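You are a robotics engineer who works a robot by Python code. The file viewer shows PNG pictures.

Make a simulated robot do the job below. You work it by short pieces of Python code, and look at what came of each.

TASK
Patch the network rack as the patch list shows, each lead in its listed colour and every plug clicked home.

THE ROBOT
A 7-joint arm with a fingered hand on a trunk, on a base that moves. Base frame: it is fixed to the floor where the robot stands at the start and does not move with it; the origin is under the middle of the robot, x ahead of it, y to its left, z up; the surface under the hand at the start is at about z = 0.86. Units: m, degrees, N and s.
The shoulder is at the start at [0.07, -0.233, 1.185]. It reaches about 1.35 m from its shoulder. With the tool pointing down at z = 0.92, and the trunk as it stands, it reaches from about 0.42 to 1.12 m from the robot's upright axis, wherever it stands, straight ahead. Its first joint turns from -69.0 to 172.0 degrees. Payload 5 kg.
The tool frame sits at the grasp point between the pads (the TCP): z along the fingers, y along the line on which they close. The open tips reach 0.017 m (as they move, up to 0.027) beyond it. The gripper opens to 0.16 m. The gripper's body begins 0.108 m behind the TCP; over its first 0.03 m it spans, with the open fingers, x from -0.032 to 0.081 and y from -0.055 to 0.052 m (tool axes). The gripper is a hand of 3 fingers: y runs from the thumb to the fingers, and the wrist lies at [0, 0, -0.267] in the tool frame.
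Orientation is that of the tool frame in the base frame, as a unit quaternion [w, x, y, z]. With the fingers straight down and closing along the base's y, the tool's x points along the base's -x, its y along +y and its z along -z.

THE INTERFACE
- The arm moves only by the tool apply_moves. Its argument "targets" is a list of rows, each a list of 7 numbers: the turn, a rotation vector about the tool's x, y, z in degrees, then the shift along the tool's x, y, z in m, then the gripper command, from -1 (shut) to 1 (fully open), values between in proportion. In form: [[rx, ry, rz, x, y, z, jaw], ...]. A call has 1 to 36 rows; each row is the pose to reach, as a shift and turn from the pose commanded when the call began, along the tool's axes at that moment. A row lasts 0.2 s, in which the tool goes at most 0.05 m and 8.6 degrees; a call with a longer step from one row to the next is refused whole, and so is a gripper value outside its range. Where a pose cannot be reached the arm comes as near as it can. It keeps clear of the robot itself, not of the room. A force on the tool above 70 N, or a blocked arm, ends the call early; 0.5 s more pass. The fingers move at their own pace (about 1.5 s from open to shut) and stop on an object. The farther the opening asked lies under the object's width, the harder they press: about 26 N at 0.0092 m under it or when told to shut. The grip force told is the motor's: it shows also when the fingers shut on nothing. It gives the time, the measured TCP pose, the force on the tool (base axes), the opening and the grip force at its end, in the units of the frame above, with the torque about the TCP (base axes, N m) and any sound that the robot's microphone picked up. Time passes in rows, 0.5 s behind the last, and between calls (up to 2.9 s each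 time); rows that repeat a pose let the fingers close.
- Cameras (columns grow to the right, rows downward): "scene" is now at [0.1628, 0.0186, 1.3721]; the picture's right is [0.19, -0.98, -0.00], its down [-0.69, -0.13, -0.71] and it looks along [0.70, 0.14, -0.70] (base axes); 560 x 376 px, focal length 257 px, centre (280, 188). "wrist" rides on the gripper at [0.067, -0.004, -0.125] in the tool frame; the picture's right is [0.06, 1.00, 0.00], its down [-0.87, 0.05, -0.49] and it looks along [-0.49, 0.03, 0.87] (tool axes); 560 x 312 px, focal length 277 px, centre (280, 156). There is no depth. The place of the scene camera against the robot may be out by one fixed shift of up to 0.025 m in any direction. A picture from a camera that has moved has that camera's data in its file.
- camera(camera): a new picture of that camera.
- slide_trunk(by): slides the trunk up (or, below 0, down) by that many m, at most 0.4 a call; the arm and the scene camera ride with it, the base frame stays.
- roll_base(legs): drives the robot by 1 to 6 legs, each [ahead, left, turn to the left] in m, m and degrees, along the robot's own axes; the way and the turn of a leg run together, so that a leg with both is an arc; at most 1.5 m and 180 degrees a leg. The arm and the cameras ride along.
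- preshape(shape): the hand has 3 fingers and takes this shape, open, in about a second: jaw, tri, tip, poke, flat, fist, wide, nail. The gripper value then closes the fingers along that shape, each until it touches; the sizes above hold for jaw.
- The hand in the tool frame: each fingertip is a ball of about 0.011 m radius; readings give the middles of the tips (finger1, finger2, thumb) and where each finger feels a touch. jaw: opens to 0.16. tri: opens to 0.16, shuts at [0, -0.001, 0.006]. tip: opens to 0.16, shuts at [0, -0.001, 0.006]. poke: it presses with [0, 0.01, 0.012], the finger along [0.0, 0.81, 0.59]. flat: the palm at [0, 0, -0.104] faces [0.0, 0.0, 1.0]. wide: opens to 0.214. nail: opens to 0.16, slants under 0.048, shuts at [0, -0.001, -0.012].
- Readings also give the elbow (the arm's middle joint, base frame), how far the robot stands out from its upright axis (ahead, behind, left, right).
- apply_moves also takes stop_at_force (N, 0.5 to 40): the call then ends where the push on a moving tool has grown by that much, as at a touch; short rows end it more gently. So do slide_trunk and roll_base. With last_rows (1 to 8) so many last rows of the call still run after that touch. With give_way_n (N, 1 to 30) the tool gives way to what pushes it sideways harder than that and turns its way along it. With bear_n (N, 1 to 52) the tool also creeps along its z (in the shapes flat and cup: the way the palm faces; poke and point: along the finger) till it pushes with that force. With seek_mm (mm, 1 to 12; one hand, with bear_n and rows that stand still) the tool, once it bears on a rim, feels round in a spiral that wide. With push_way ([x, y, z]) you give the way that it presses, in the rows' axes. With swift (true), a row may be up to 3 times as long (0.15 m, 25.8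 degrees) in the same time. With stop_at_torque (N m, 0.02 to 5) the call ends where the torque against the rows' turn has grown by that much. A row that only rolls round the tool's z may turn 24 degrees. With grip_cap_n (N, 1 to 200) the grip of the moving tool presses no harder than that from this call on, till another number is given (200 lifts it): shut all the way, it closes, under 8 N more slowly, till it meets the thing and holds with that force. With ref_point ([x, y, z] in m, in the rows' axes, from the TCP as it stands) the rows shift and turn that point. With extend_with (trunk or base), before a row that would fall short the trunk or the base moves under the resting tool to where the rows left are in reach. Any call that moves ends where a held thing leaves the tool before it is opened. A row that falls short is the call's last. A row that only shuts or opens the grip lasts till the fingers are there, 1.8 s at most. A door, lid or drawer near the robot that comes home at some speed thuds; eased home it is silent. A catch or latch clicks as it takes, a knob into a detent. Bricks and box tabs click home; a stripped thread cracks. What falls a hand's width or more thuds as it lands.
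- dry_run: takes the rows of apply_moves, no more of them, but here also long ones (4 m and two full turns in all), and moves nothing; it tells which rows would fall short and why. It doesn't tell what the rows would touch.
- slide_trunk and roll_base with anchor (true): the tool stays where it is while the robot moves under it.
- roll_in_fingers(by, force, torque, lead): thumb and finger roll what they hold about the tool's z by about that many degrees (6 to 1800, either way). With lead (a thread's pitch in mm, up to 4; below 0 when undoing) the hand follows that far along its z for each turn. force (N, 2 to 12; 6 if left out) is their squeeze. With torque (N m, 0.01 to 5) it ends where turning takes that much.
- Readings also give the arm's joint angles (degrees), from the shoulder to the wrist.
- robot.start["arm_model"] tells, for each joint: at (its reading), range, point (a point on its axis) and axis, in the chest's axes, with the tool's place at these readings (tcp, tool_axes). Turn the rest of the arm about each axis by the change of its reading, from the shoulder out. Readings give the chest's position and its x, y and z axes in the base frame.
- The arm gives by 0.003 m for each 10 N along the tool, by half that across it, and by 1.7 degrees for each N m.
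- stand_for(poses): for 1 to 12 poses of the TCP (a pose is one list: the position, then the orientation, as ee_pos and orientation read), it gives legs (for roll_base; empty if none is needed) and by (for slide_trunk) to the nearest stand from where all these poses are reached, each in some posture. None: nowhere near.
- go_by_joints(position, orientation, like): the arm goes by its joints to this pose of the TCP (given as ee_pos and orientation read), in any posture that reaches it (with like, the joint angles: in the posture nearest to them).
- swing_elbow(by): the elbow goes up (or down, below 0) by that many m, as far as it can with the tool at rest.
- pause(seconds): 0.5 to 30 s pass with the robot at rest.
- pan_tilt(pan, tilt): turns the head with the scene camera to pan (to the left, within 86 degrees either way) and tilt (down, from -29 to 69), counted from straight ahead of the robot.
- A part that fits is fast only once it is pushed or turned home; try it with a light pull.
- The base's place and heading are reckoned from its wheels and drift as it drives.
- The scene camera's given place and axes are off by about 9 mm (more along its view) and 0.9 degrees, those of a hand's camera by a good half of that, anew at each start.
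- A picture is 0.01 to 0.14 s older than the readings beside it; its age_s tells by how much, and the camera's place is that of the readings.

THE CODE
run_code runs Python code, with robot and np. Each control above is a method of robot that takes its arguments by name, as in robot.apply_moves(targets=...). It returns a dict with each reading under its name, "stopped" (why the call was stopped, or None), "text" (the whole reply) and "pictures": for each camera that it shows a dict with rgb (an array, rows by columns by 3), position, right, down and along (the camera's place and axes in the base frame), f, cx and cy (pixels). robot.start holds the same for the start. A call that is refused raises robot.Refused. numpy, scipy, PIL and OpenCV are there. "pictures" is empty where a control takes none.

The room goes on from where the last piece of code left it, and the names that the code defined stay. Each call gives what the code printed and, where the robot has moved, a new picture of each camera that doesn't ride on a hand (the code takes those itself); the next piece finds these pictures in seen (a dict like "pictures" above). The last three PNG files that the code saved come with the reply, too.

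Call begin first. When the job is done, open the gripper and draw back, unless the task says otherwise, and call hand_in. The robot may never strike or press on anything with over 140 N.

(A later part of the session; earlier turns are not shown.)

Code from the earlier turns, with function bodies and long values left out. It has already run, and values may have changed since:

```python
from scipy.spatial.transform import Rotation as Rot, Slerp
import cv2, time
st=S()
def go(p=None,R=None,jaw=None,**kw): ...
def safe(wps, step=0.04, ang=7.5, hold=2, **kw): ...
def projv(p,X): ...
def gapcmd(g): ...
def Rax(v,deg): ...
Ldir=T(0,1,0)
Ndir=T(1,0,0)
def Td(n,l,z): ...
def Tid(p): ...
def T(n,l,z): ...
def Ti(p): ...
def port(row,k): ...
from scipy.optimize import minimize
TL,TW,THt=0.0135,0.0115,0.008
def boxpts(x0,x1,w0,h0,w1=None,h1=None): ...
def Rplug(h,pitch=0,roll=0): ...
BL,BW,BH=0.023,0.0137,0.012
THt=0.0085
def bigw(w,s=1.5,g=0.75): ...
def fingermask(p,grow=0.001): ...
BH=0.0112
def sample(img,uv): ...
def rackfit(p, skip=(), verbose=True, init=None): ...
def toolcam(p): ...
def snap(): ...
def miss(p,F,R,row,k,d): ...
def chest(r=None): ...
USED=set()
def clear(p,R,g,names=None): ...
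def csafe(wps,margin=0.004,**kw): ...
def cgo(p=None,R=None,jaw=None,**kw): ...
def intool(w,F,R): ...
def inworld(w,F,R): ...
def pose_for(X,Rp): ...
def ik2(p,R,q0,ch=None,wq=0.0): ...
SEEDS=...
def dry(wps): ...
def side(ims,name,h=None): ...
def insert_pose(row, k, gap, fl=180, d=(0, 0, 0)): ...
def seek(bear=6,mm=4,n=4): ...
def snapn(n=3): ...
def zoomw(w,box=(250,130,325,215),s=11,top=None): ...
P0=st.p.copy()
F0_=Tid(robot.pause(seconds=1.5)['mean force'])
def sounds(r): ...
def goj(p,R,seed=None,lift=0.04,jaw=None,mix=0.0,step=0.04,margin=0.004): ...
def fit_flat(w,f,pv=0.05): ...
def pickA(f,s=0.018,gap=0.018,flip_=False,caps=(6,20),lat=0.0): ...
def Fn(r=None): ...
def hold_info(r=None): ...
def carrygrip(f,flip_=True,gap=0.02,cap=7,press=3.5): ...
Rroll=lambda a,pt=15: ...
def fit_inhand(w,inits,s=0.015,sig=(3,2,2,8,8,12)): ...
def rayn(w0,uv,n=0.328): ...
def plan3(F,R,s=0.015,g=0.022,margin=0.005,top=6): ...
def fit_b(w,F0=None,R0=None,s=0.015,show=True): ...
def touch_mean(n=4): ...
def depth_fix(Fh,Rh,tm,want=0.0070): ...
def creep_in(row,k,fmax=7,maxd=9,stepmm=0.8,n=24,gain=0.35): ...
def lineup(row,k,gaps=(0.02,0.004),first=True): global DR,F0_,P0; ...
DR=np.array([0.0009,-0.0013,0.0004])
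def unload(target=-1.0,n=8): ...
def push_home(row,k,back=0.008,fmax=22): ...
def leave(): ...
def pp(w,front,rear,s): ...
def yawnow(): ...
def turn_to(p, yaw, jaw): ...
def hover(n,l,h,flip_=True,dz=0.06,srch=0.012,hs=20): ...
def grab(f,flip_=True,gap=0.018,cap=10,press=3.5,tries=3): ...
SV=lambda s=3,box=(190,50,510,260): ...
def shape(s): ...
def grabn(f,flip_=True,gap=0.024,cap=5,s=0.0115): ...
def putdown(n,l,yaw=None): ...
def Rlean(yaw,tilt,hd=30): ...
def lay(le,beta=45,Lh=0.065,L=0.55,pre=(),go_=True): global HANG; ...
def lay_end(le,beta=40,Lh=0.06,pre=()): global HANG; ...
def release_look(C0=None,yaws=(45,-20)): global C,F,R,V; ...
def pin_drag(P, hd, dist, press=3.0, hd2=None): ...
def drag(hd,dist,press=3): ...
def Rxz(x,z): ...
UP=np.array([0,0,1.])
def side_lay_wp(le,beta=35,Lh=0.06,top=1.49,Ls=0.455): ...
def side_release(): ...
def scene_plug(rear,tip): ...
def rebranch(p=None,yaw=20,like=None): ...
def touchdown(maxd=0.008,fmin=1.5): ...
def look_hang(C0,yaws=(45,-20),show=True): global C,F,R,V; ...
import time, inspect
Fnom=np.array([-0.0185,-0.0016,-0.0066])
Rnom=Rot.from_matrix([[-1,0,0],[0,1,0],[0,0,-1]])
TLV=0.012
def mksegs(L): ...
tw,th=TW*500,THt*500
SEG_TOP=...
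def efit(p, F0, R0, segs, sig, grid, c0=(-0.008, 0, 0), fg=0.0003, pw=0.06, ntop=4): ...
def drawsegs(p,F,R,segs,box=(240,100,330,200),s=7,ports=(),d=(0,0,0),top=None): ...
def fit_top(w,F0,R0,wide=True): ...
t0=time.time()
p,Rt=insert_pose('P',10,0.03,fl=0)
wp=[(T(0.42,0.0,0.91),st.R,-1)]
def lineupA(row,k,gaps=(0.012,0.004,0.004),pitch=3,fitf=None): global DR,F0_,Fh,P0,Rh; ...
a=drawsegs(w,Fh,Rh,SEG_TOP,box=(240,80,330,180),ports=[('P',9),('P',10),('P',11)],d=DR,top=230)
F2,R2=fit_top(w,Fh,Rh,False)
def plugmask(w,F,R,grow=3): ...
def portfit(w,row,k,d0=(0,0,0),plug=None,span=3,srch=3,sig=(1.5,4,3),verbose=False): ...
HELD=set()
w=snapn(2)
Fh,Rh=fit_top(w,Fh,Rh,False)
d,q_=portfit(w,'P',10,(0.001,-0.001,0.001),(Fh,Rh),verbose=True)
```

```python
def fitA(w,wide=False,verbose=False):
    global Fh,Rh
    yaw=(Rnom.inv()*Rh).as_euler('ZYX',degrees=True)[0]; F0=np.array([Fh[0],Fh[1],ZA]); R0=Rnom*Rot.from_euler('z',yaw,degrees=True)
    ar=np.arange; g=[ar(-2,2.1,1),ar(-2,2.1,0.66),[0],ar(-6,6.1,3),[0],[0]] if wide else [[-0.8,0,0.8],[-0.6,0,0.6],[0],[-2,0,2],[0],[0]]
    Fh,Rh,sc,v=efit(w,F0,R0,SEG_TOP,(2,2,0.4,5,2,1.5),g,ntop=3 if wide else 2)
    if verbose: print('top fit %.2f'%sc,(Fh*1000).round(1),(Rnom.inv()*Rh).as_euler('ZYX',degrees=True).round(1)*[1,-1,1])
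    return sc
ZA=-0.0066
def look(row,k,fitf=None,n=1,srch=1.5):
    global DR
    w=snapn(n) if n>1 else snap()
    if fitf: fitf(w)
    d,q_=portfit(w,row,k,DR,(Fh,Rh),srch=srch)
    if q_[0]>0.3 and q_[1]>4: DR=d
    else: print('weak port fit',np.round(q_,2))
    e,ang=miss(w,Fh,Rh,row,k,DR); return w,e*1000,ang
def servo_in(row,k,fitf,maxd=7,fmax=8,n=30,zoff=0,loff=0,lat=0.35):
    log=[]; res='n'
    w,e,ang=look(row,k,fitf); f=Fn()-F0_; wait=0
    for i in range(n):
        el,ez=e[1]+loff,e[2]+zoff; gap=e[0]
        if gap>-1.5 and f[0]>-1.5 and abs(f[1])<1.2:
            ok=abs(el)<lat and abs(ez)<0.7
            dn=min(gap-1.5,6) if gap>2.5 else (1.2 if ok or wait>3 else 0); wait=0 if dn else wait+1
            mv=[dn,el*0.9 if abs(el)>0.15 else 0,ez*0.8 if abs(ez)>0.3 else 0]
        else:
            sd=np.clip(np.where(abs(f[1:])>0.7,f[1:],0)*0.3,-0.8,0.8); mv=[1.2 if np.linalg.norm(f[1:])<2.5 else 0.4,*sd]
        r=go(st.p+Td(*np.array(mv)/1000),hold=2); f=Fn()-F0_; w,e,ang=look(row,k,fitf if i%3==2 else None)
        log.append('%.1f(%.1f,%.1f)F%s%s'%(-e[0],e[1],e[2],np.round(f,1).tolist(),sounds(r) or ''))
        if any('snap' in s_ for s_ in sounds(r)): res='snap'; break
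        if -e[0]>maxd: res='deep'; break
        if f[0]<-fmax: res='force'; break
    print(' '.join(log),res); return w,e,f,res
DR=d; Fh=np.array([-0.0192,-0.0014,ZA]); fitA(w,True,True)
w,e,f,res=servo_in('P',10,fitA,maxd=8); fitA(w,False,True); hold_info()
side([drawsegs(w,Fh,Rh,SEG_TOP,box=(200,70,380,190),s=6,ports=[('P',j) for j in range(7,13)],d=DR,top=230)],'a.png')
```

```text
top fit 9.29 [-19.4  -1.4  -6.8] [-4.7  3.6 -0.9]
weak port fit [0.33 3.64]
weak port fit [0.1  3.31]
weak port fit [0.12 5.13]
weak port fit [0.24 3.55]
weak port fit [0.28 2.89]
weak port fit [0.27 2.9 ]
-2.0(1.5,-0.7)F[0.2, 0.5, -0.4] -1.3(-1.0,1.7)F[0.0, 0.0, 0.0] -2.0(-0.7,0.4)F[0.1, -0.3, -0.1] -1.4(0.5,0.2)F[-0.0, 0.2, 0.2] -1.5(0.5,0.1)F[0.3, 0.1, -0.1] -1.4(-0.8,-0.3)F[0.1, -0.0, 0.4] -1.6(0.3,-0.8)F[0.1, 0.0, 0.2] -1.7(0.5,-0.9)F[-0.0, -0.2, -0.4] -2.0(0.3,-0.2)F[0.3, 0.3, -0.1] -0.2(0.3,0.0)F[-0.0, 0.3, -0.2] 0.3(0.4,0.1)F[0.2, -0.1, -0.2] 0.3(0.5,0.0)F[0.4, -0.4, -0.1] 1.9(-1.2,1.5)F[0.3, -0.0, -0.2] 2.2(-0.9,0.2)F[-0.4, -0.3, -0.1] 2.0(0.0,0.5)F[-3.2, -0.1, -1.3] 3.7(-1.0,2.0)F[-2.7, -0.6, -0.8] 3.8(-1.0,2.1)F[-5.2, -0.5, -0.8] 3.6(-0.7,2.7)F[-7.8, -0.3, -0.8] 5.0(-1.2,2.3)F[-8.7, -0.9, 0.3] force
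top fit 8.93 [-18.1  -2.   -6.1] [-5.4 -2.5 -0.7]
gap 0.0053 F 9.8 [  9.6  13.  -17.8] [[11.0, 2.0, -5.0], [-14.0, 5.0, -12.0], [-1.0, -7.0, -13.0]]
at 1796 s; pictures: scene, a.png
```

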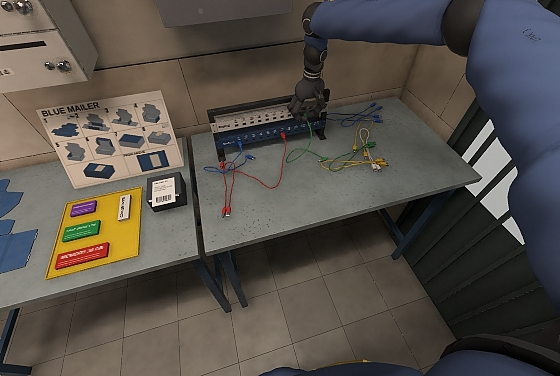

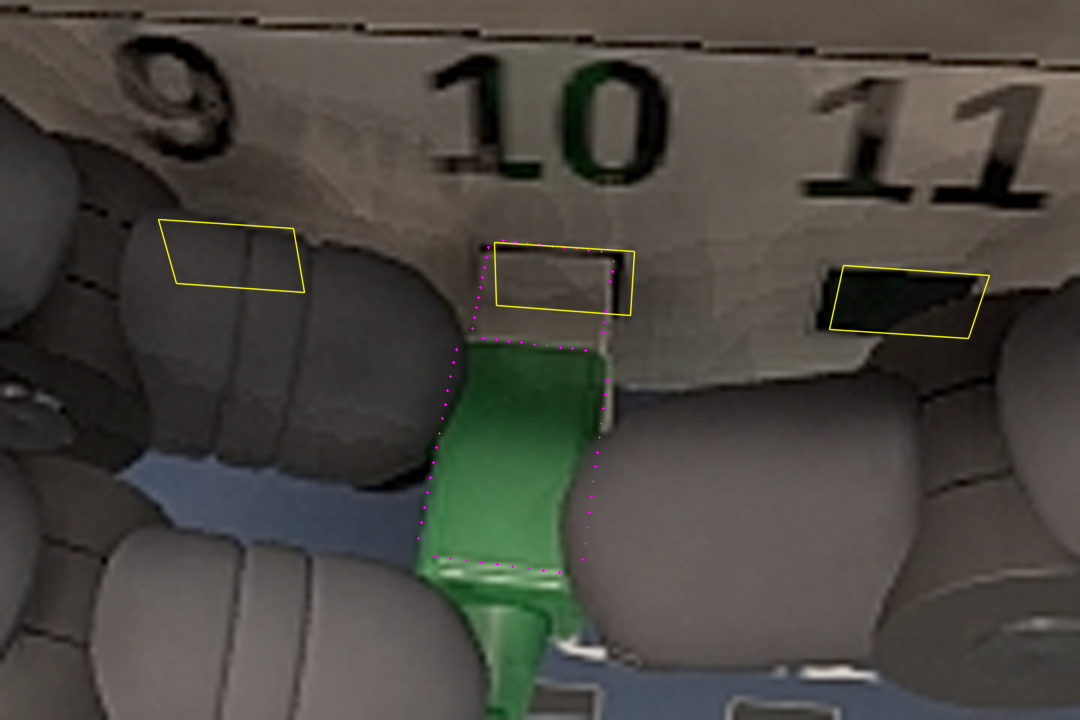

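```python
unload(); print(Fn()-F0_); Pc=st.p.copy(); ims=[]
def zz(w): return zoomw(w,(255,95,325,185),5,200)
ims.append(zz(snapn(2)))
for o in([0,-2,0],[0,2,0],[0,0,2.5],[0,0,-2.5]):
    go(Pc+Td(*np.array(o)/1000),hold=3); print(o,(Fn()-F0_).round(1),(Tid(st.pm-Pc)*1000).round(1)); hold_info(); ims.append(zz(snapn(2)))
go(Pc,hold=3); side(ims[:4],'a.png'); side(ims[4:],'b.png')
```

```text
[ 0.346  -1.0617  0.3   ]
[0, -2, 0] [ 0.9  1.3 -0. ] [-1.6 -3.1  2.5]
gap 0.0058 F 10.3 [  9.6  14.5 -17.8] [[11.0, 2.0, -4.0], [-14.0, 5.0, -12.0], [-0.0, -8.0, -12.0]]
[0, 2, 0] [-0.6 -1.9  0.1] [-3.1 -1.5  2. ]
gap 0.0057 F 10.0 [  9.6  12.8 -18.1] [[12.0, 2.0, -6.0], [-14.0, 5.0, -11.0], [-2.0, -8.0, -12.0]]
[0, 0, 2.5] [-1.9  0.9 -2.9] [-2.3 -3.7  4.2]
gap 0.0053 F 10.3 [  9.6  13.2 -17.7] [[12.0, 2.0, -5.0], [-15.0, 5.0, -12.0], [-1.0, -8.0, -12.0]]
[0, 0, -2.5] [-0.5  0.3  1.2] [-2.7 -2.5  0.1]
gap 0.0058 F 9.6 [  9.6  11.9 -17.7] [[11.0, 2.0, -5.0], [-14.0, 5.0, -13.0], [-1.0, -9.0, -12.0]]
at 1801 s; pictures: scene, a.png, b.png
```

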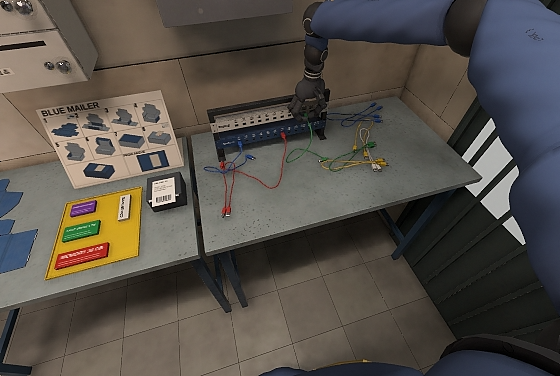

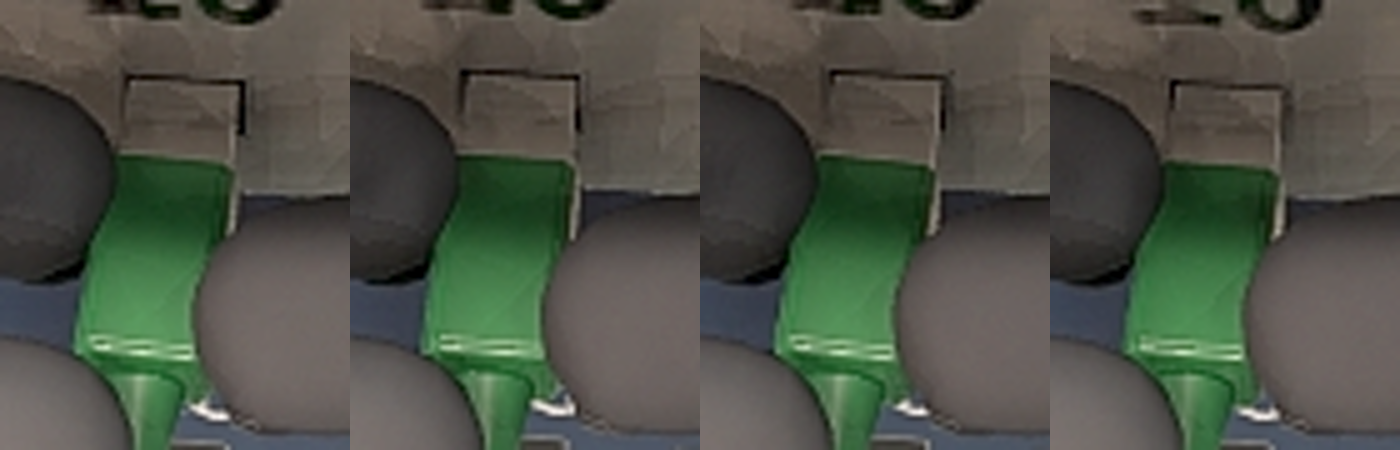

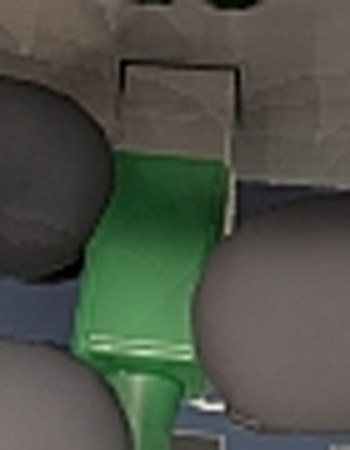

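```python
go(Pc+Td(0,-0.0005,0.0003),hold=3); ims=[]
for i in range(9):
    f=Fn()-F0_; sd=np.clip(np.where(abs(f[1:])>0.7,f[1:],0)*0.3,-0.8,0.8)
    r=go(st.p+Td(0.0012,*sd/1000),hold=2); f=Fn()-F0_; print(i,(Tid(st.pm-Pc)*1000).round(1),f.round(1),np.round(Tid(r['moment']),2),end=' '); hold_info()
    if i%2==0 or f[0]<-10: ims.append(zoomw(snapn(2),(255,95,325,185),4,200))
    if f[0]<-10: break
side(ims,'a.png')
```

```text
0 [-0.3 -2.4  2.4] [-5.4 -0.2 -0.5] [ 0.04 -0.05  0.01] gap 0.0055 F 10.2 [  9.6  11.9 -17.7] [[12.0, 2.0, -6.0], [-15.0, 5.0, -12.0], [-1.0, -8.0, -12.0]]
1 [-0.3 -0.4  2.5] [-7.2 -0.7 -1.1] [ 0.09 -0.04 -0.01] gap 0.0055 F 9.9 [  9.6  11.9 -17.7] [[12.0, 2.0, -5.0], [-14.0, 6.0, -11.0], [-1.0, -8.0, -12.0]]
2 [-0.8 -2.5  1.1] [-7.8 -0.5  0.3] [ 0.06 -0.11  0.01] gap 0.0056 F 10.3 [  9.6  11.9 -17.7] [[12.0, 2.0, -6.0], [-15.0, 4.0, -12.0], [-1.0, -7.0, -12.0]]
3 [ 1.9 -2.6  3.5] [-5.6  0.5  1. ] [ 0.01 -0.03  0.03] gap 0.0058 F 10.1 [  9.6  11.9 -17.7] [[12.0, 2.0, -5.0], [-15.0, 5.0, -12.0], [-2.0, -8.0, -12.0]]
4 [ 2.8 -3.   3.1] [-6.8 -0.6  1.6] [0.03 0.02 0.01] gap 0.0059 F 9.9 [  9.6  11.9 -17.7] [[12.0, 2.0, -4.0], [-15.0, 5.0, -12.0], [-1.0, -8.0, -13.0]]
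5 [ 2.3 -3.3  4.2] [-8.7 -0.3  1.4] [ 0.03 -0.04 -0.05] gap 0.0059 F 10.1 [  9.6  11.9 -17.7] [[12.0, 3.0, -7.0], [-16.0, 6.0, -12.0], [-1.0, -8.0, -12.0]]
6 [ 3.  -2.6  3.2] [-7.6 -0.7  1.7] [ 0.01 -0.03  0.04] gap 0.0059 F 9.5 [  9.6  11.9 -17.7] [[12.0, 3.0, -6.0], [-17.0, 8.0, -12.0], [-1.0, -8.0, -12.0]]
7 [ 4.3 -3.5  4. ] [-10.3   0.1   1.4] [-0.02 -0.07  0.07] gap 0.0059 F 10.1 [  9.6  11.9 -17.7] [[12.0, 3.0, -6.0], [-18.0, 9.0, -12.0], [-1.0, -8.0, -12.0]]
at 1808 s; pictures: scene, a.png
```

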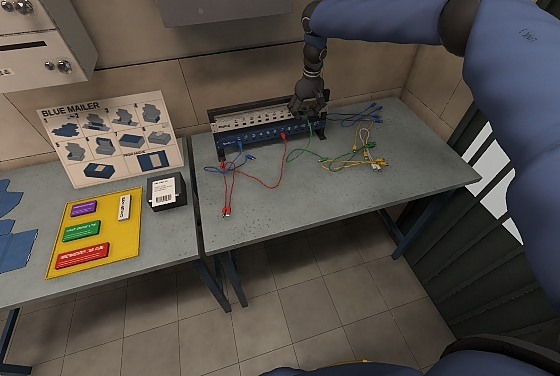

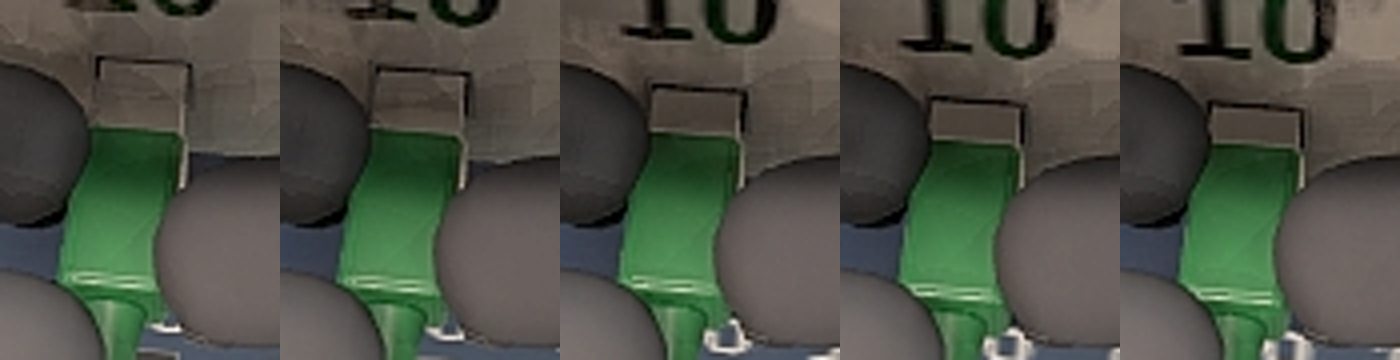

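```python
unload(); f=Fn()-F0_; print(f.round(1)); go(st.p+Td(0,*np.clip(f[1:]*0.3,-1,1)/1000),hold=2)
go(jaw=gapcmd(0.024),hold=5); w1=snapn(2); go(st.p+Td(-0.004,0,0.03),step=0.01,hold=3); w2=snapn(2); go(st.p+Td(-0.05,0,0.04),hold=3); w=snapn(2); HELD.add(('P',10))
side([zoomw(w1,(230,80,350,220),5,200),zoomw(w2,(230,120,350,260),5,200)],'a.png'); side([bigw(w,2)],'b.png')
```

```text
[-0.1 -1.   1.2]
at 1814 s; pictures: scene, a.png, b.png
```

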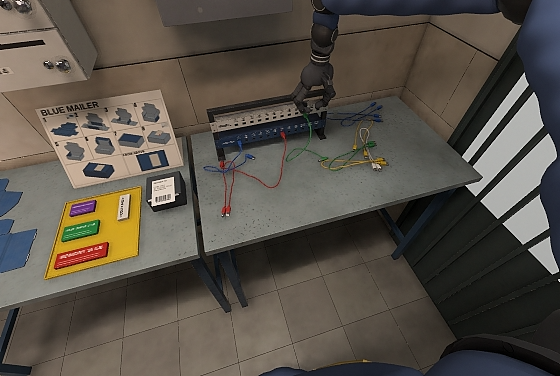

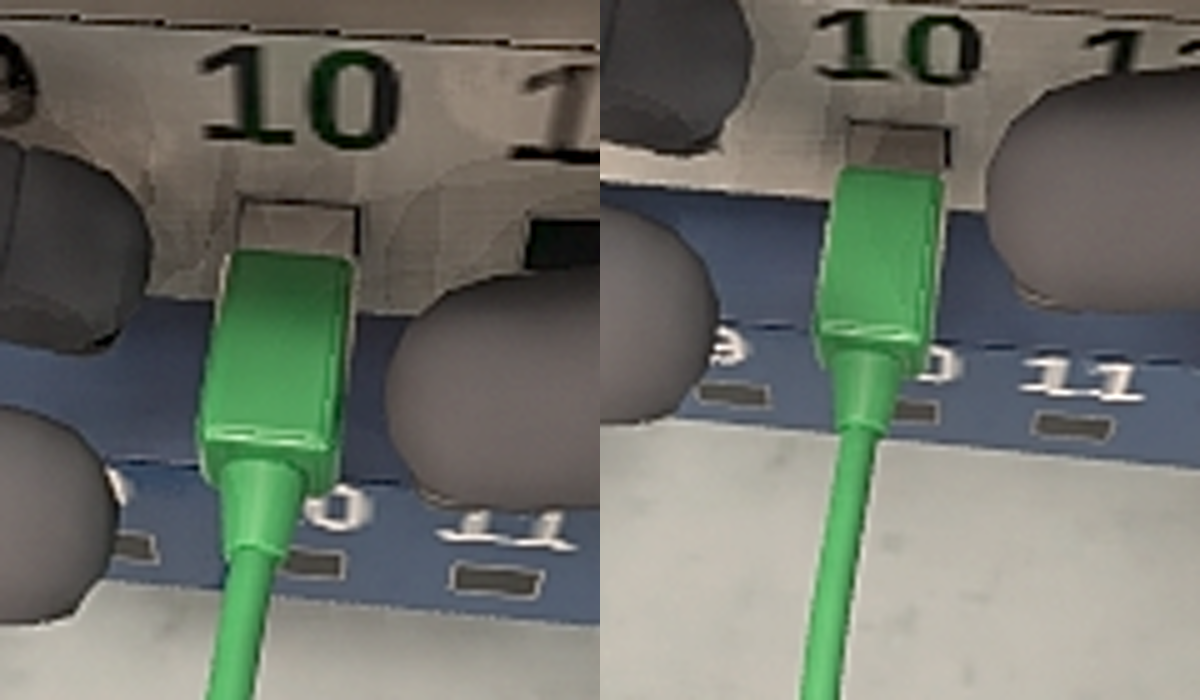

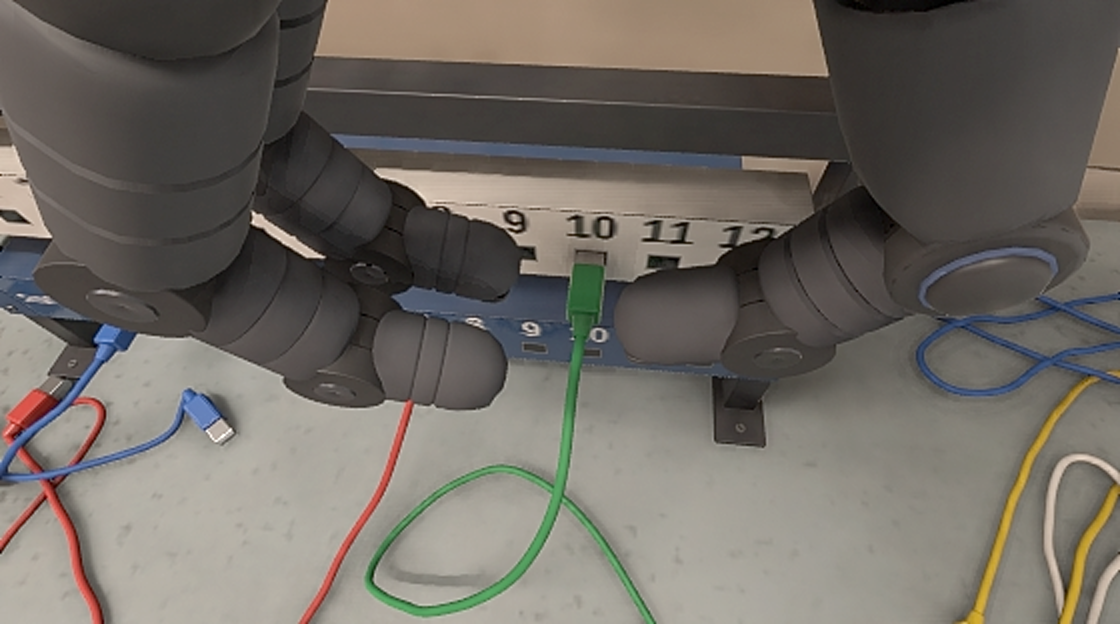

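```python
def RV(up,phi,psi=0):
    # tool z toward the rack, pitched down by phi, yawed left by psi; up=+1: finger pair on top
    z=Ndir; y=UP*up; R=Rot.from_matrix(np.stack([np.cross(y,z),y,z],1)); return Rax(UP,psi)*Rax(Ldir,phi)*R
def poseV(row,k,depth,up,phi,s=0.016,psi=0,d=(0,0,0)):
    # depth: of the 12 mm tip inside the face
    C=port(row,k)+Td(*d)-Ndir*(TLV-depth+s); R=RV(up,phi,psi); return C-R.apply([0,0.002,0.0055]),R
for up in(1,-1):
    for phi in(0,5,10,15,20):
        p,R=poseV('S',4,0.012,up,phi); print(up,phi,[(g,round(clear(p,R,g,['table'])[0]*1000,1),round(clear(p,R,g,['switch','panel'])[0]*1000,1)) for g in(0.006,0.018,0.03)])
print(st.r['joint angles'])
print([(j['range']) for j in robot.start['arm_model']['joints']] if 'joints' in robot.start['arm_model'] else robot.start['arm_model'])
```

```text
1 0 [(0.006, -7.0, 2.1), (0.018, -13.0, 2.5), (0.03, -19.0, 2.5)]
1 5 [(0.006, -2.2, 1.5), (0.018, -8.1, 1.0), (0.03, -14.1, 0.4)]
1 10 [(0.006, 3.1, 0.6), (0.018, -2.8, -0.5), (0.03, -8.8, -1.5)]
1 15 [(0.006, 8.7, -0.2), (0.018, 2.9, -1.8), (0.03, -2.9, -3.4)]
1 20 [(0.006, 14.6, -1.0), (0.018, 9.0, -3.0), (0.03, 3.3, -5.1)]
-1 0 [(0.006, 6.0, 2.0), (0.018, 0.0, 2.0), (0.03, -6.0, 2.4)]
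-1 5 [(0.006, 11.1, 0.3), (0.018, 5.1, -0.2), (0.03, -0.9, -0.6)]
-1 10 [(0.006, 16.4, -1.3), (0.018, 10.5, -2.3), (0.03, 4.6, -3.4)]
-1 15 [(0.006, 22.1, -2.8), (0.018, 16.3, -4.4), (0.03, 10.5, -4.9)]
-1 20 [(0.006, 28.0, -4.2), (0.018, 22.3, -6.2), (0.03, 16.7, -6.7)]
[98.5, 40.9, -110.7, 75.8, -72.7, 9.4, 33.0]
{'at': [132.51, 9.39, -107.19, 87.35, -83.68, 41.96, 73.83], 'range': [[-66.0, 170.0], [-23.0, 147.0], [-147.0, 147.0], [2.0, 144.0], [-84.0, 84.0], [-115.0, 115.0], [-172.0, 172.0]], 'point': [[0.0647, -0.1432, 0.0011], [0.0647, -0.2311, 0.0012], [0.1867, -0.2584, 0.1142], [0.4833, -0.2865, 0.3734], [0.6577, 0.1019, 0.3641], [0.7188, 0.0841, 0.2946], [0.7192, 0.0839, 0.2396]], 'axis': [[0.0, -1.0, 0.0018], [0.679, -0.0013, -0.7341], [0.7243, -0.1619, 0.6702], [-0.6133, 0.2929, 0.7336], [0.709, -0.2052, 0.6747], [0.2786, 0.9604, -0.0006], [0.0078, -0.0029, -1.0]], 'slides': [False, False, False, False, False, False, False], 'tcp': [0.7208, 0.0833, 0.0278], 'tool_axes': [[-1.0, 0.0002, -0.0078], [0.0002, 1.0, -0.0029], [0.0078, -0.0029, -1.0]]}
at 1814 s; pictures: none, as the robot has not moved
```

```python
print(SEEDS, chest()[0], st.r['trunk travel left (down, up)'])
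for up in(-1,1):
  for row,k in(('P',10),('S',2),('S',10),('P',1)):
    p,R=poseV(row,k,0.006,up,6); sols=[]
    for s in list(SEEDS)+[[67,54,-105,110,26,-40,-135],[67,54,-105,110,26,-40,45],[60,60,-90,100,0,-40,135]]:
        q,e,pts=ik2(p,R,np.array(s,float))
        if e<0.002 and not any(np.abs(q-x).max()<10 for x in sols): sols.append(q); print(up,row,k,q.round(),Ti(np.array(pts[3])).round(2))
```

```text
[[100, 35, -120, 110, -50, -40, 60], [90, 50, -110, 110, 10, -50, -60], [100, 20, -130, 110, -60, -70, 20], [70, 60, -100, 105, 30, -40, -100]] [-0.3195  0.1369  1.4769] [-0.87, 0.07]
-1 P 10 [  59.   54. -102.   94.   44.  -36. -110.] [ 0.17 -0.4   1.29]
-1 P 10 [  47.   54.  -83.   94.   39.  -32. -117.] [ 0.13 -0.4   1.23]
-1 P 10 [ 18. -14.  37.  95. -31. -27. 167.] [0.06 0.15 0.96]
-1 S 2 [  61.   30. -116.   84.   60.  -51. -115.] [ 0.29 -0.21  1.22]
-1 S 2 [  48.   32.  -94.   84.   55.  -41. -128.] [ 0.23 -0.22  1.14]
-1 S 2 [  8. -13.   4.  88.   0. -12. 166.] [-0.03  0.16  0.94]
-1 S 10 [  56.   49. -105.   85.   49.  -33. -108.] [ 0.18 -0.36  1.24]
-1 S 10 [  42.   49.  -83.   85.   42.  -26. -117.] [ 0.13 -0.37  1.19]
-1 S 10 [ 18. -14.  39.  86. -32. -20. 163.] [0.05 0.14 0.96]
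-1 P 1 [  72.   29. -124.   91.   61.  -61. -114.] [ 0.33 -0.2   1.3 ]
-1 P 1 [  55.   32.  -98.   92.   56.  -50. -131.] [ 0.26 -0.23  1.19]
-1 P 1 [  64.   31. -112.   92.   59.  -55. -122.] [ 0.3  -0.22  1.25]
-1 P 1 [ 10. -12.  -3.  96.   8. -20. 167.] [-0.02  0.15  0.94]
1 P 10 [ 40.  53. -75.  94.  36. -30.  60.] [ 0.11 -0.39  1.2 ]
1 P 10 [ 20.  44. -41.  95.  23. -24.  45.] [ 0.03 -0.34  1.09]
1 P 10 [ 15.  38. -29.  95.  17. -22.  38.] [ 0.01 -0.3   1.04]
1 S 2 [ 46.  31. -90.  84.  54. -39.  50.] [ 0.21 -0.22  1.13]
1 S 2 [ 25.  24. -54.  86.  40. -25.  30.] [ 0.1  -0.17  1.01]
1 S 2 [ 35.  29. -73.  85.  48. -32.  41.] [ 0.16 -0.21  1.07]
1 S 10 [ 37.  48. -75.  85.  40. -24.  60.] [ 0.11 -0.36  1.16]
1 S 10 [ 20.  41. -44.  86.  27. -17.  45.] [ 0.03 -0.31  1.07]
1 S 10 [ 15.  36. -33.  87.  21. -15.  39.] [ 0.01 -0.28  1.03]
1 P 1 [ 46.  32. -84.  92.  53. -44.  42.] [ 0.22 -0.22  1.13]
1 P 1 [ 26.  23. -52.  93.  41. -32.  24.] [ 0.11 -0.16  1.01]
1 P 1 [ 36.  29. -68.  93.  47. -38.  33.] [ 0.17 -0.2   1.07]
at 1814 s; pictures: none, as the robot has not moved
```

```python
go(T(0.62,-0.14,1.14)); shape('jaw'); go(jaw=gapcmd(0.022),hold=3)
QV=[59,54,-102,94,44,-36,-110]
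p,R=poseV('P',10,0.0057,-1,6); goj(p+Td(-0.06,-0.05,0.02),R,QV,lift=0.02); print(st.r['joint angles'],Ti(st.r['elbow']))
w1=snapn(2); cgo(p+Td(-0.012,-0.04,0),hold=3,step=0.02,stop_at_force=4); w=snapn(2); side([bigw(w1,1.35),bigw(w,1.35)],'a.png')
```

```text
[71.9, 59.3, -123.1, 100.9, 53.6, -38.2, -107.9] [ 0.1519 -0.4254  1.3669]
at 1831 s; pictures: scene, a.png
```

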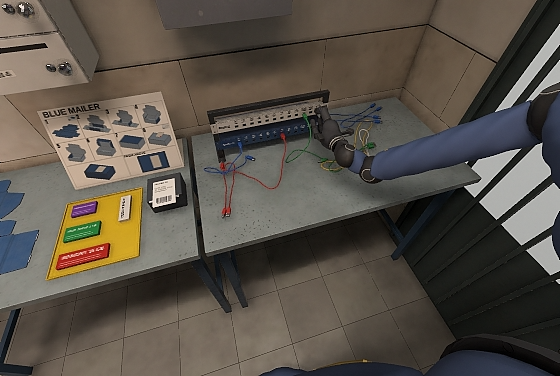

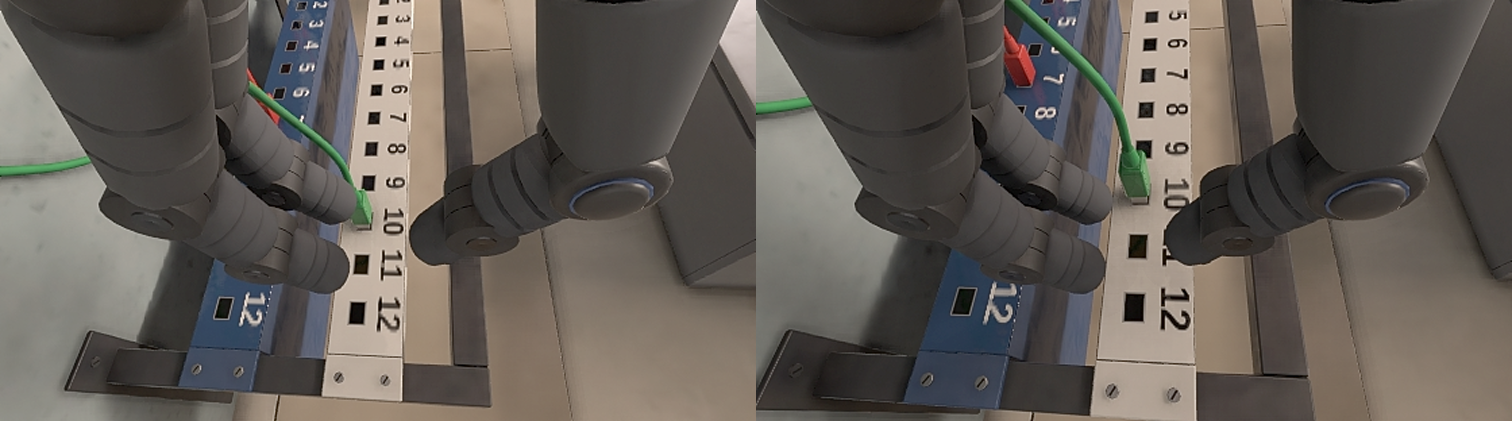

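```python
def autosegs(w,F,R,tipmax=12,bev=0.3):
    c=R.inv().apply(toolcam(w)['position']-F)*1000; out=[]
    def hit(P,lo,hi):
        d=c-P; t0=(lo-P)/d; t1=(hi-P)/d; a=np.minimum(t0,t1).max(); b=np.maximum(t0,t1).min(); return b>max(a,0)+1e-4
    blo,bhi=np.array([-22.8,-6.7,-5.55]),np.array([0,6.7,5.55])
    for nm,lo,hi,bv in(('b',blo,bhi,bev),('t',np.array([0,-5.75,-4.25]),np.array([tipmax,5.75,4.25]),0.05)):
        B=[lo,hi]
        for ax in range(3):
            a,b=[i for i in range(3) if i!=ax]
            for sa in(0,1):
                for sb in(0,1):
                    va=(c[a]-B[sa][a])*(2*sa-1)>0; vb=(c[b]-B[sb][b])*(2*sb-1)>0
                    if not(va or vb): continue
                    if nm=='t' and a==0 and (sa==0 or tipmax<11.9): continue
                    L=hi[ax]-lo[ax]
                    if L<3: continue
                    n=int(L/1.1); P=np.zeros((n,3)); P[:,ax]=np.linspace(lo[ax]+1,hi[ax]-1,n); P[:,a]=B[sa][a]-bv*(2*sa-1); P[:,b]=B[sb][b]-bv*(2*sb-1)
                    keep=[not((nm=='t' and hit(p,blo-0.4,bhi+0.4)) or hit(p,np.array([-45,-3.8,-3.8]),np.array([-23,3.8,3.8]))) for p in P]; P=P[keep]
                    if len(P)>=3: out.append((P/1000,(0.5 if va and vb else 1)*min(1,len(P)/7)))
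    return out
DR=np.zeros(3); d,q_=portfit(w,'P',10,DR,None,verbose=True); print(rackfit(w,skip=USED|HELD)[0])
Rp=Rplug(0); F=port('P',10)+Td(*d)-Ndir*(TLV-0.0057); F0,R0=intool(w,F,Rp); sg=autosegs(w,F0,R0,6)
t0=time.time(); F1,R1,sc,v=efit(w,F0,R0,sg,(1,0.5,0.5,4,5,3),[[-1,0,1],[0],[0],[-4,0,4],[-4,0,4],[0]],c0=(0.006,0,0)); print(sc,v.round(1),time.time()-t0)
side([drawsegs(w,F0,R0,sg,box=(240,90,320,200),s=7,ports=[('P',j) for j in range(7,13)],d=d,top=230),drawsegs(w,F1,R1,sg,box=(240,90,320,200),s=7,top=230)],'a.png')
```

```text
ports [ 0.67 -2.67  2.03] [ 1.23 88.08]
rack shift mm [ 0.58 -2.64  2.29] n 7 P5 P7 P8 P11 P12 S6 S12  rms 0.45
[ 0.0006 -0.0026  0.0023]
11.094136194125186 [-1.  -0.1  0.  -1.8  4.9  2.5] 0.4059627056121826
at 1831 s; pictures: a.png
```

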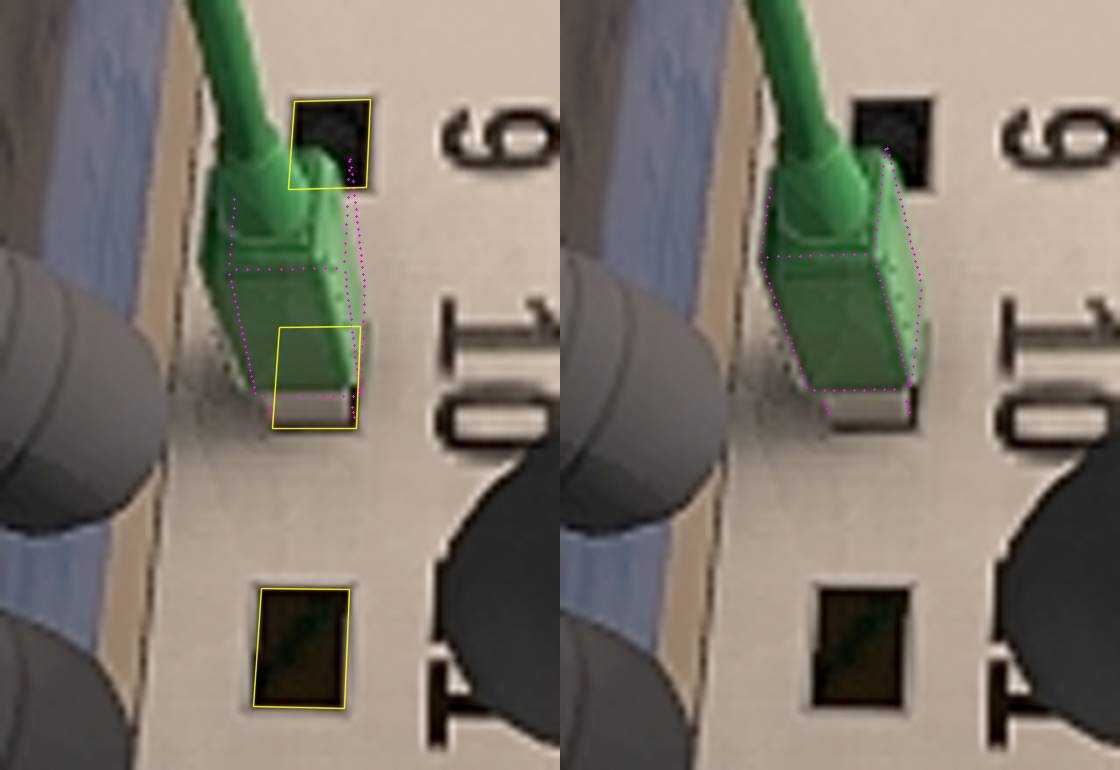

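```python
DR=d; p,R=poseV('P',10,0.0047,-1,6,d=DR); off=st.p-w['tcp']; print((Tid(off)*1000).round(1))
go(p+off+Td(-0.003,-0.036,-0.001),jaw=gapcmd(0.028),hold=2); F0_=Fn()
go(p+off+Td(-0.002,0,-0.001),step=0.008,hold=3,stop_at_force=3); w=snapn(2); DR,_=portfit(w,'P',10,DR,intool(w,port('P',10)+Td(*DR)-Ndir*0.007,Rplug(0)),verbose=True)
p,R=poseV('P',10,0.0047,-1,6,d=DR); e=p-w['tcp']; print((Tid(e)*1000).round(1),(Fn()-F0_).round(1)); go(st.p+e,hold=3); w1=snapn(2); F0_=Fn()
go(jaw=-1,hold=8,grip_cap_n=4); hold_info(); print((Fn()-F0_).round(1),st.r['fingertips']); w2=snapn(2)
side([zoomw(x,(230,90,350,230),4,230) for x in(w,w1,w2)],'a.png')
```

```text
[ 2.3  3.9 -4. ]
ports [ 1.4  -1.38  1.26] [ 1.27 68.51]
[ 4.3 -0.8  1.9] [ 0.3 -0.1  0.9]
gap 0.0 F 3.0 [  5.4  13.7 -13.9] [[6.0, 7.0, 4.0], [-9.0, 9.0, 6.0], [0.0, -4.0, 7.0]]
[-0.7  0.3  0.6] [[0.0151, 0.0054, 0.0057], [-0.015, 0.0137, 0.0064], [-0.0006, -0.0139, 0.0049]]
at 1837 s; pictures: scene, a.png
```

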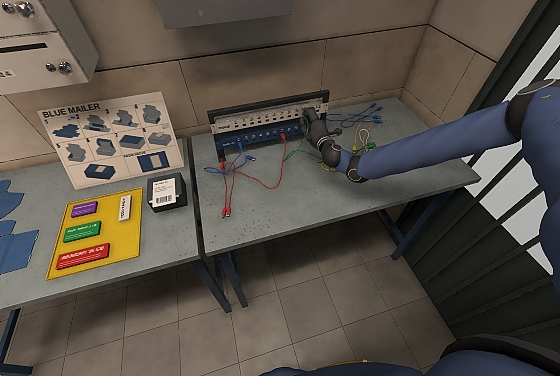

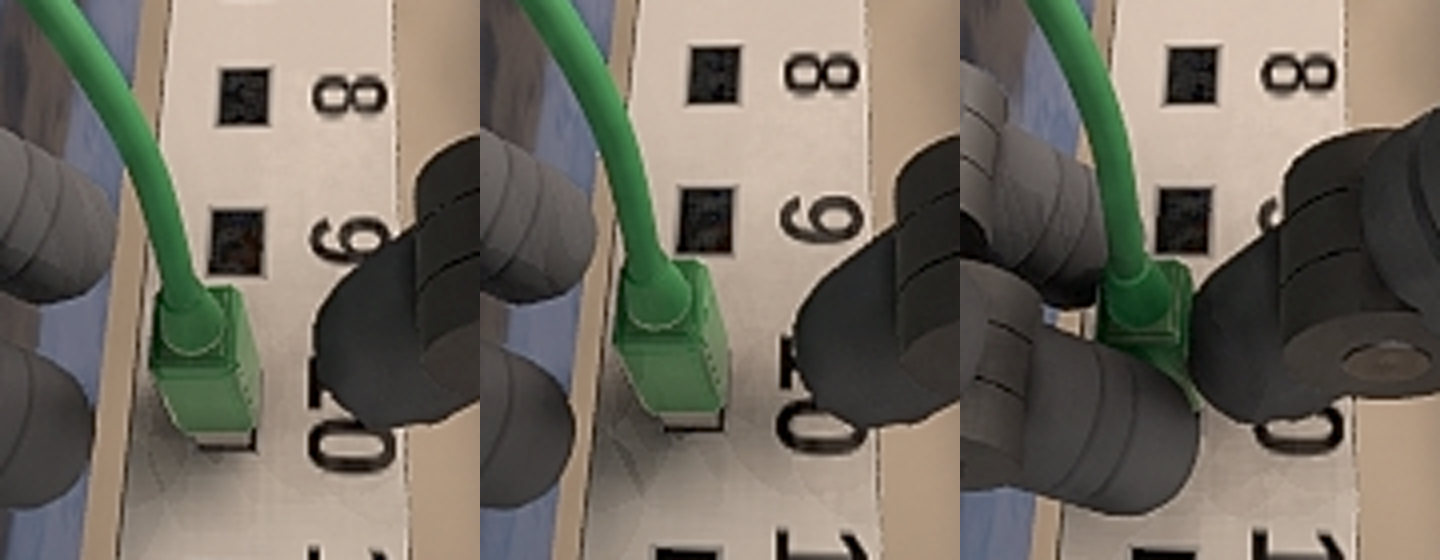

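```python
ims=[]
for cap in(8,14,22):
    go(jaw=-1,hold=4,grip_cap_n=cap); hold_info(); print((Fn()-F0_).round(1),np.round(Tid(st.r['moment']),2),(np.array(st.r['fingertips'])*1000).round(1).tolist()); ims.append(zoomw(snapn(2),(230,90,350,230),4,230))
side(ims,'a.png')
```

```text
gap 0.0001 F 5.9 [  5.   13.7 -12.6] [[6.0, 7.0, 4.0], [-8.0, 9.0, 5.0], [-0.0, -4.0, 7.0]]
[-0.4  0.5  1.3] [-0.03 -0.02  0.01] [[14.6, 5.0, 5.7], [-15.0, 13.7, 6.4], [0.0, -12.6, 4.0]]
gap 0.0 F 13.8 [  0.6  13.7 -12.1] [[7.0, 2.0, 2.0], [-8.0, 10.0, 6.0], [0.0, -3.0, 6.0]]
[0.2 0.4 1.8] [-0.04 -0.07  0.06] [[15.1, 0.6, 4.2], [-15.0, 13.7, 6.4], [-0.3, -12.1, 4.7]]
gap 0.0 F 21.8 [-1.7  3.3 -7.9] [None, [-7.0, 5.0, 2.0], [2.0, -0.0, 5.0]]
[0.8 0.8 2.4] [-0.   -0.01  0.03] [[15.0, -1.7, 2.9], [-15.3, 3.3, 4.8], [-0.1, -7.9, 3.3]]
at 1841 s; pictures: scene, a.png
```

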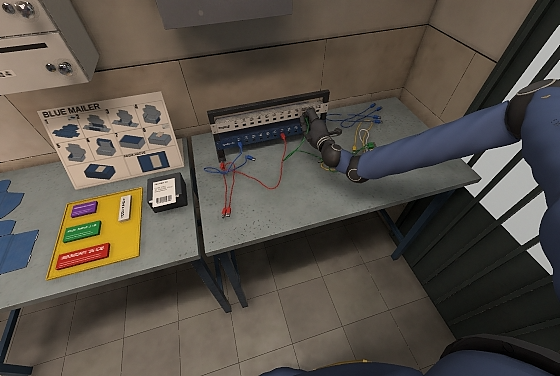

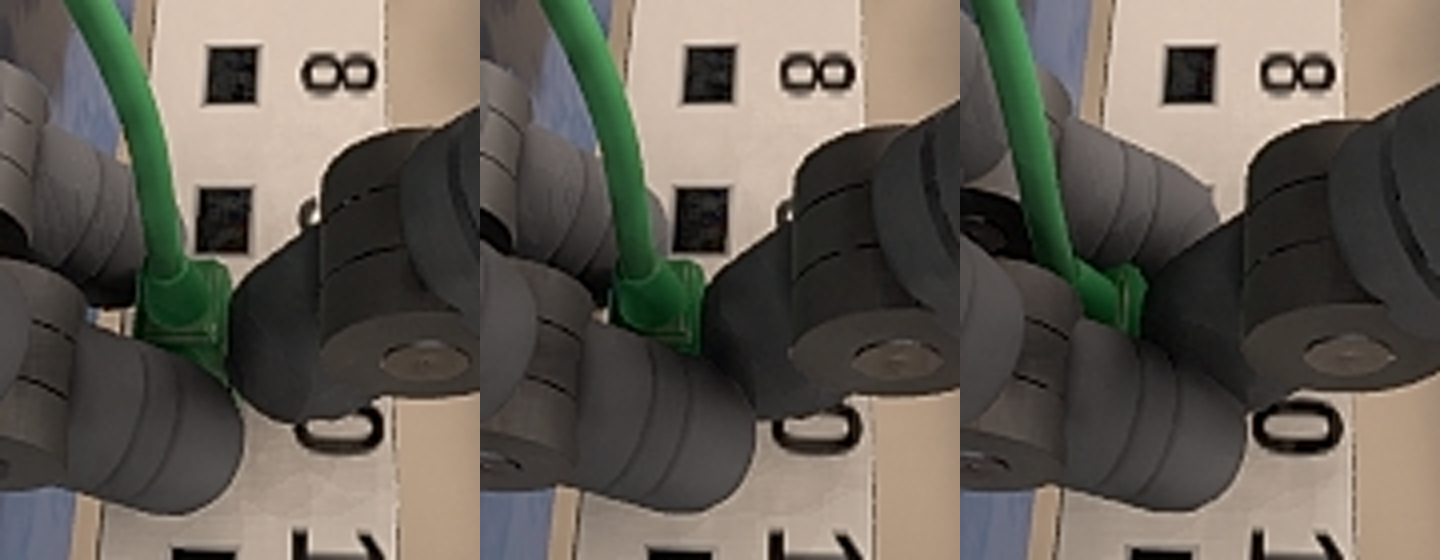

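```python
go(jaw=-1,hold=2,grip_cap_n=5); go(jaw=gapcmd(0.028),hold=6); w=snapn(2); print((Fn()-F0_).round(1)); side([zoomw(w,(230,90,350,230),5,230)],'a.png')
```

```text
[-1.1  0.   0.1]
at 1845 s; pictures: scene, a.png
```

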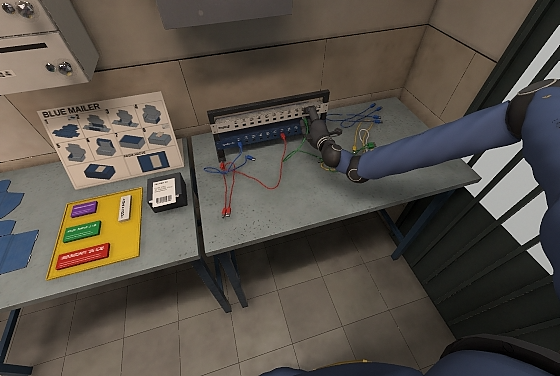

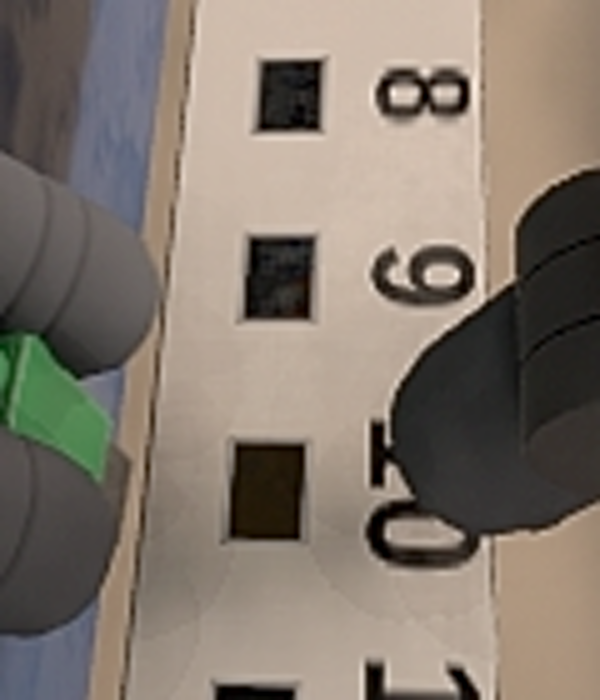

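```python
HELD.clear(); hold_info(); print(st.r['fingertips']); go(st.p-Ndir*0.05,step=0.01,hold=3); w=snapn(2); hold_info(); side([bigw(w,2)],'a.png'); side([SV()],'b.png')
```

```text
gap 0.0272 F 0.0 [ 24.8  22.2 -25.5] [[7.0, 26.0, 4.0], [-7.0, 27.0, 2.0], None]
[[0.015, 0.0248, 0.0067], [-0.0152, 0.0222, 0.0048], [-0.0001, -0.0255, 0.0047]]
gap 0.0277 F 0.0 [ 25.6  24.9 -25.5] [[8.0, 29.0, 2.0], [-7.0, 27.0, 2.0], None]
at 1847 s; pictures: scene, a.png, b.png
```

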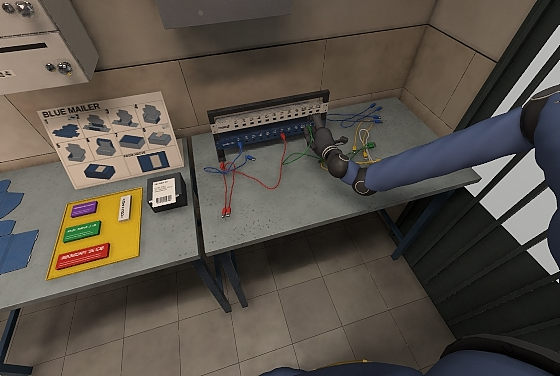

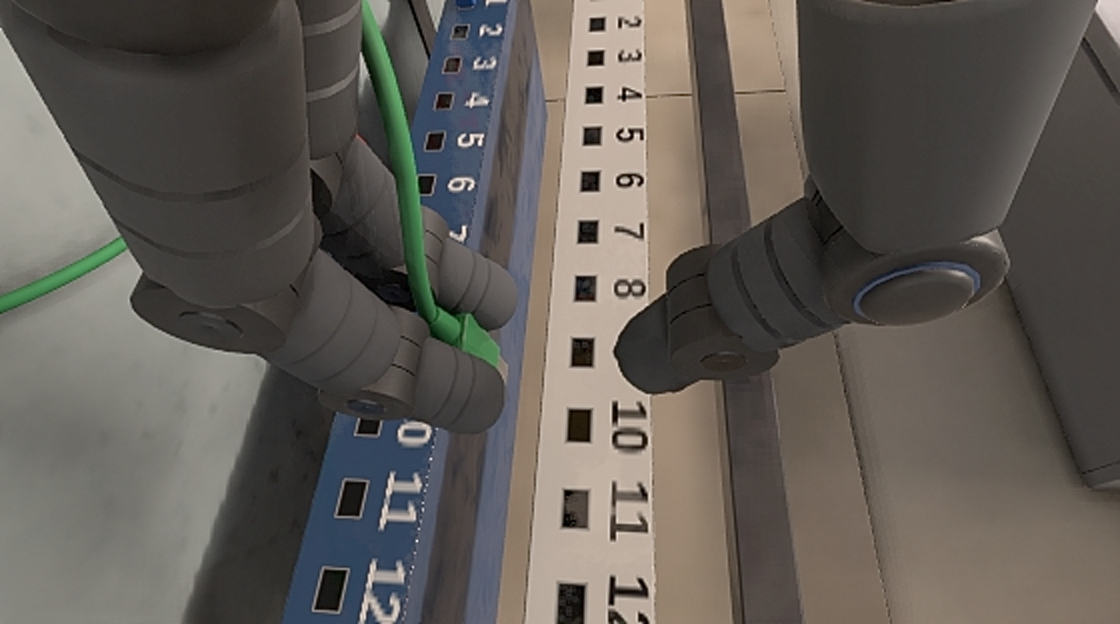

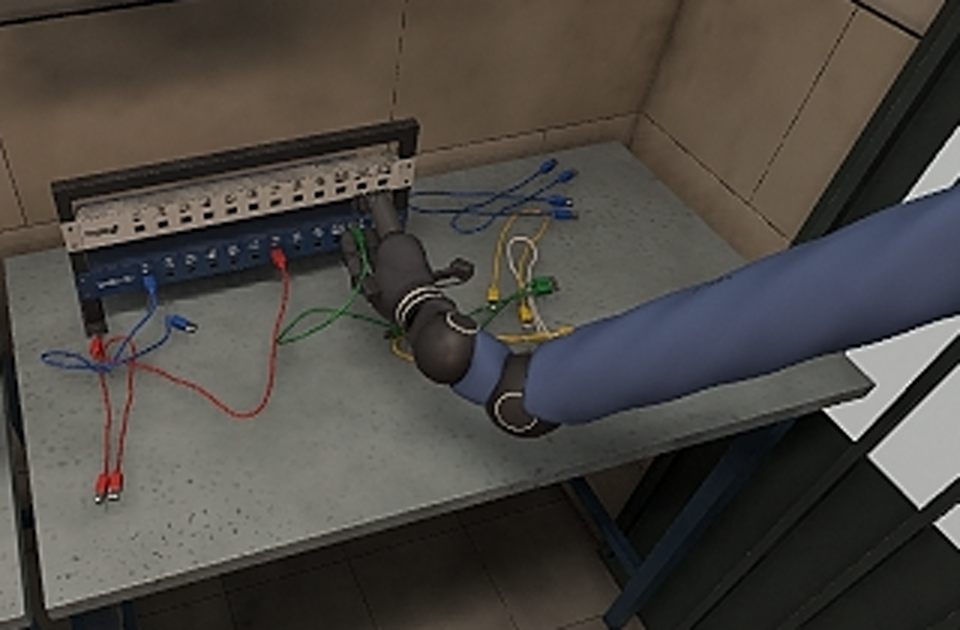

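```python
R=RV(-1,50); p=T(0.54,-0.04,0.93)
for z in(0.90,0.89,0.885,0.88): print(z,clear(T(0.54,-0.04,z),R,0.004,['table']),clear(T(0.54,-0.04,z),R,0.028,['table']))
wp=[(T(0.62,-0.08,1.0),RV(-1,25),st.jaw),(p,R,st.jaw)]; print(dry(wp)); csafe(wp,step=0.02); go(jaw=gapcmd(0.008),hold=3); cgo(T(0.54,-0.04,0.892),step=0.01,hold=2,stop_at_force=4); w1=snap(); hold_info()
go(jaw=-1,hold=8,grip_cap_n=20); hold_info(); w2=snap(); side([bigw(w1,1.35),bigw(w2,1.35)],'a.png')
```

```text
0.9 (0.014182408868414997, 'table') (0.0064689575521765345, 'table')
0.89 (0.004182408868414988, 'table') (-0.0035310424478234743, 'table')
0.885 (-0.0008175911315850166, 'table') (-0.008531042447823479, 'table')
0.88 (-0.005817591131585021, 'table') (-0.013531042447823483, 'table')
every row is in reach
fingertips at the last pose, as now bent (base frame): [[0.482, 0.101, 0.91], [0.472, 0.129, 0.91], [0.513, 0.129, 0.944]]
gap 0.0092 F 0.1 [ 13.7  14.4 -14.9] [[7.0, 18.0, 2.0], [-7.0, 17.0, 2.0], None]
gap 0.0 F 20.2 [ 1.3  2.2 -4. ] [None, None, [1.0, 2.0, 5.0]]
at 1857 s; pictures: scene, a.png
```

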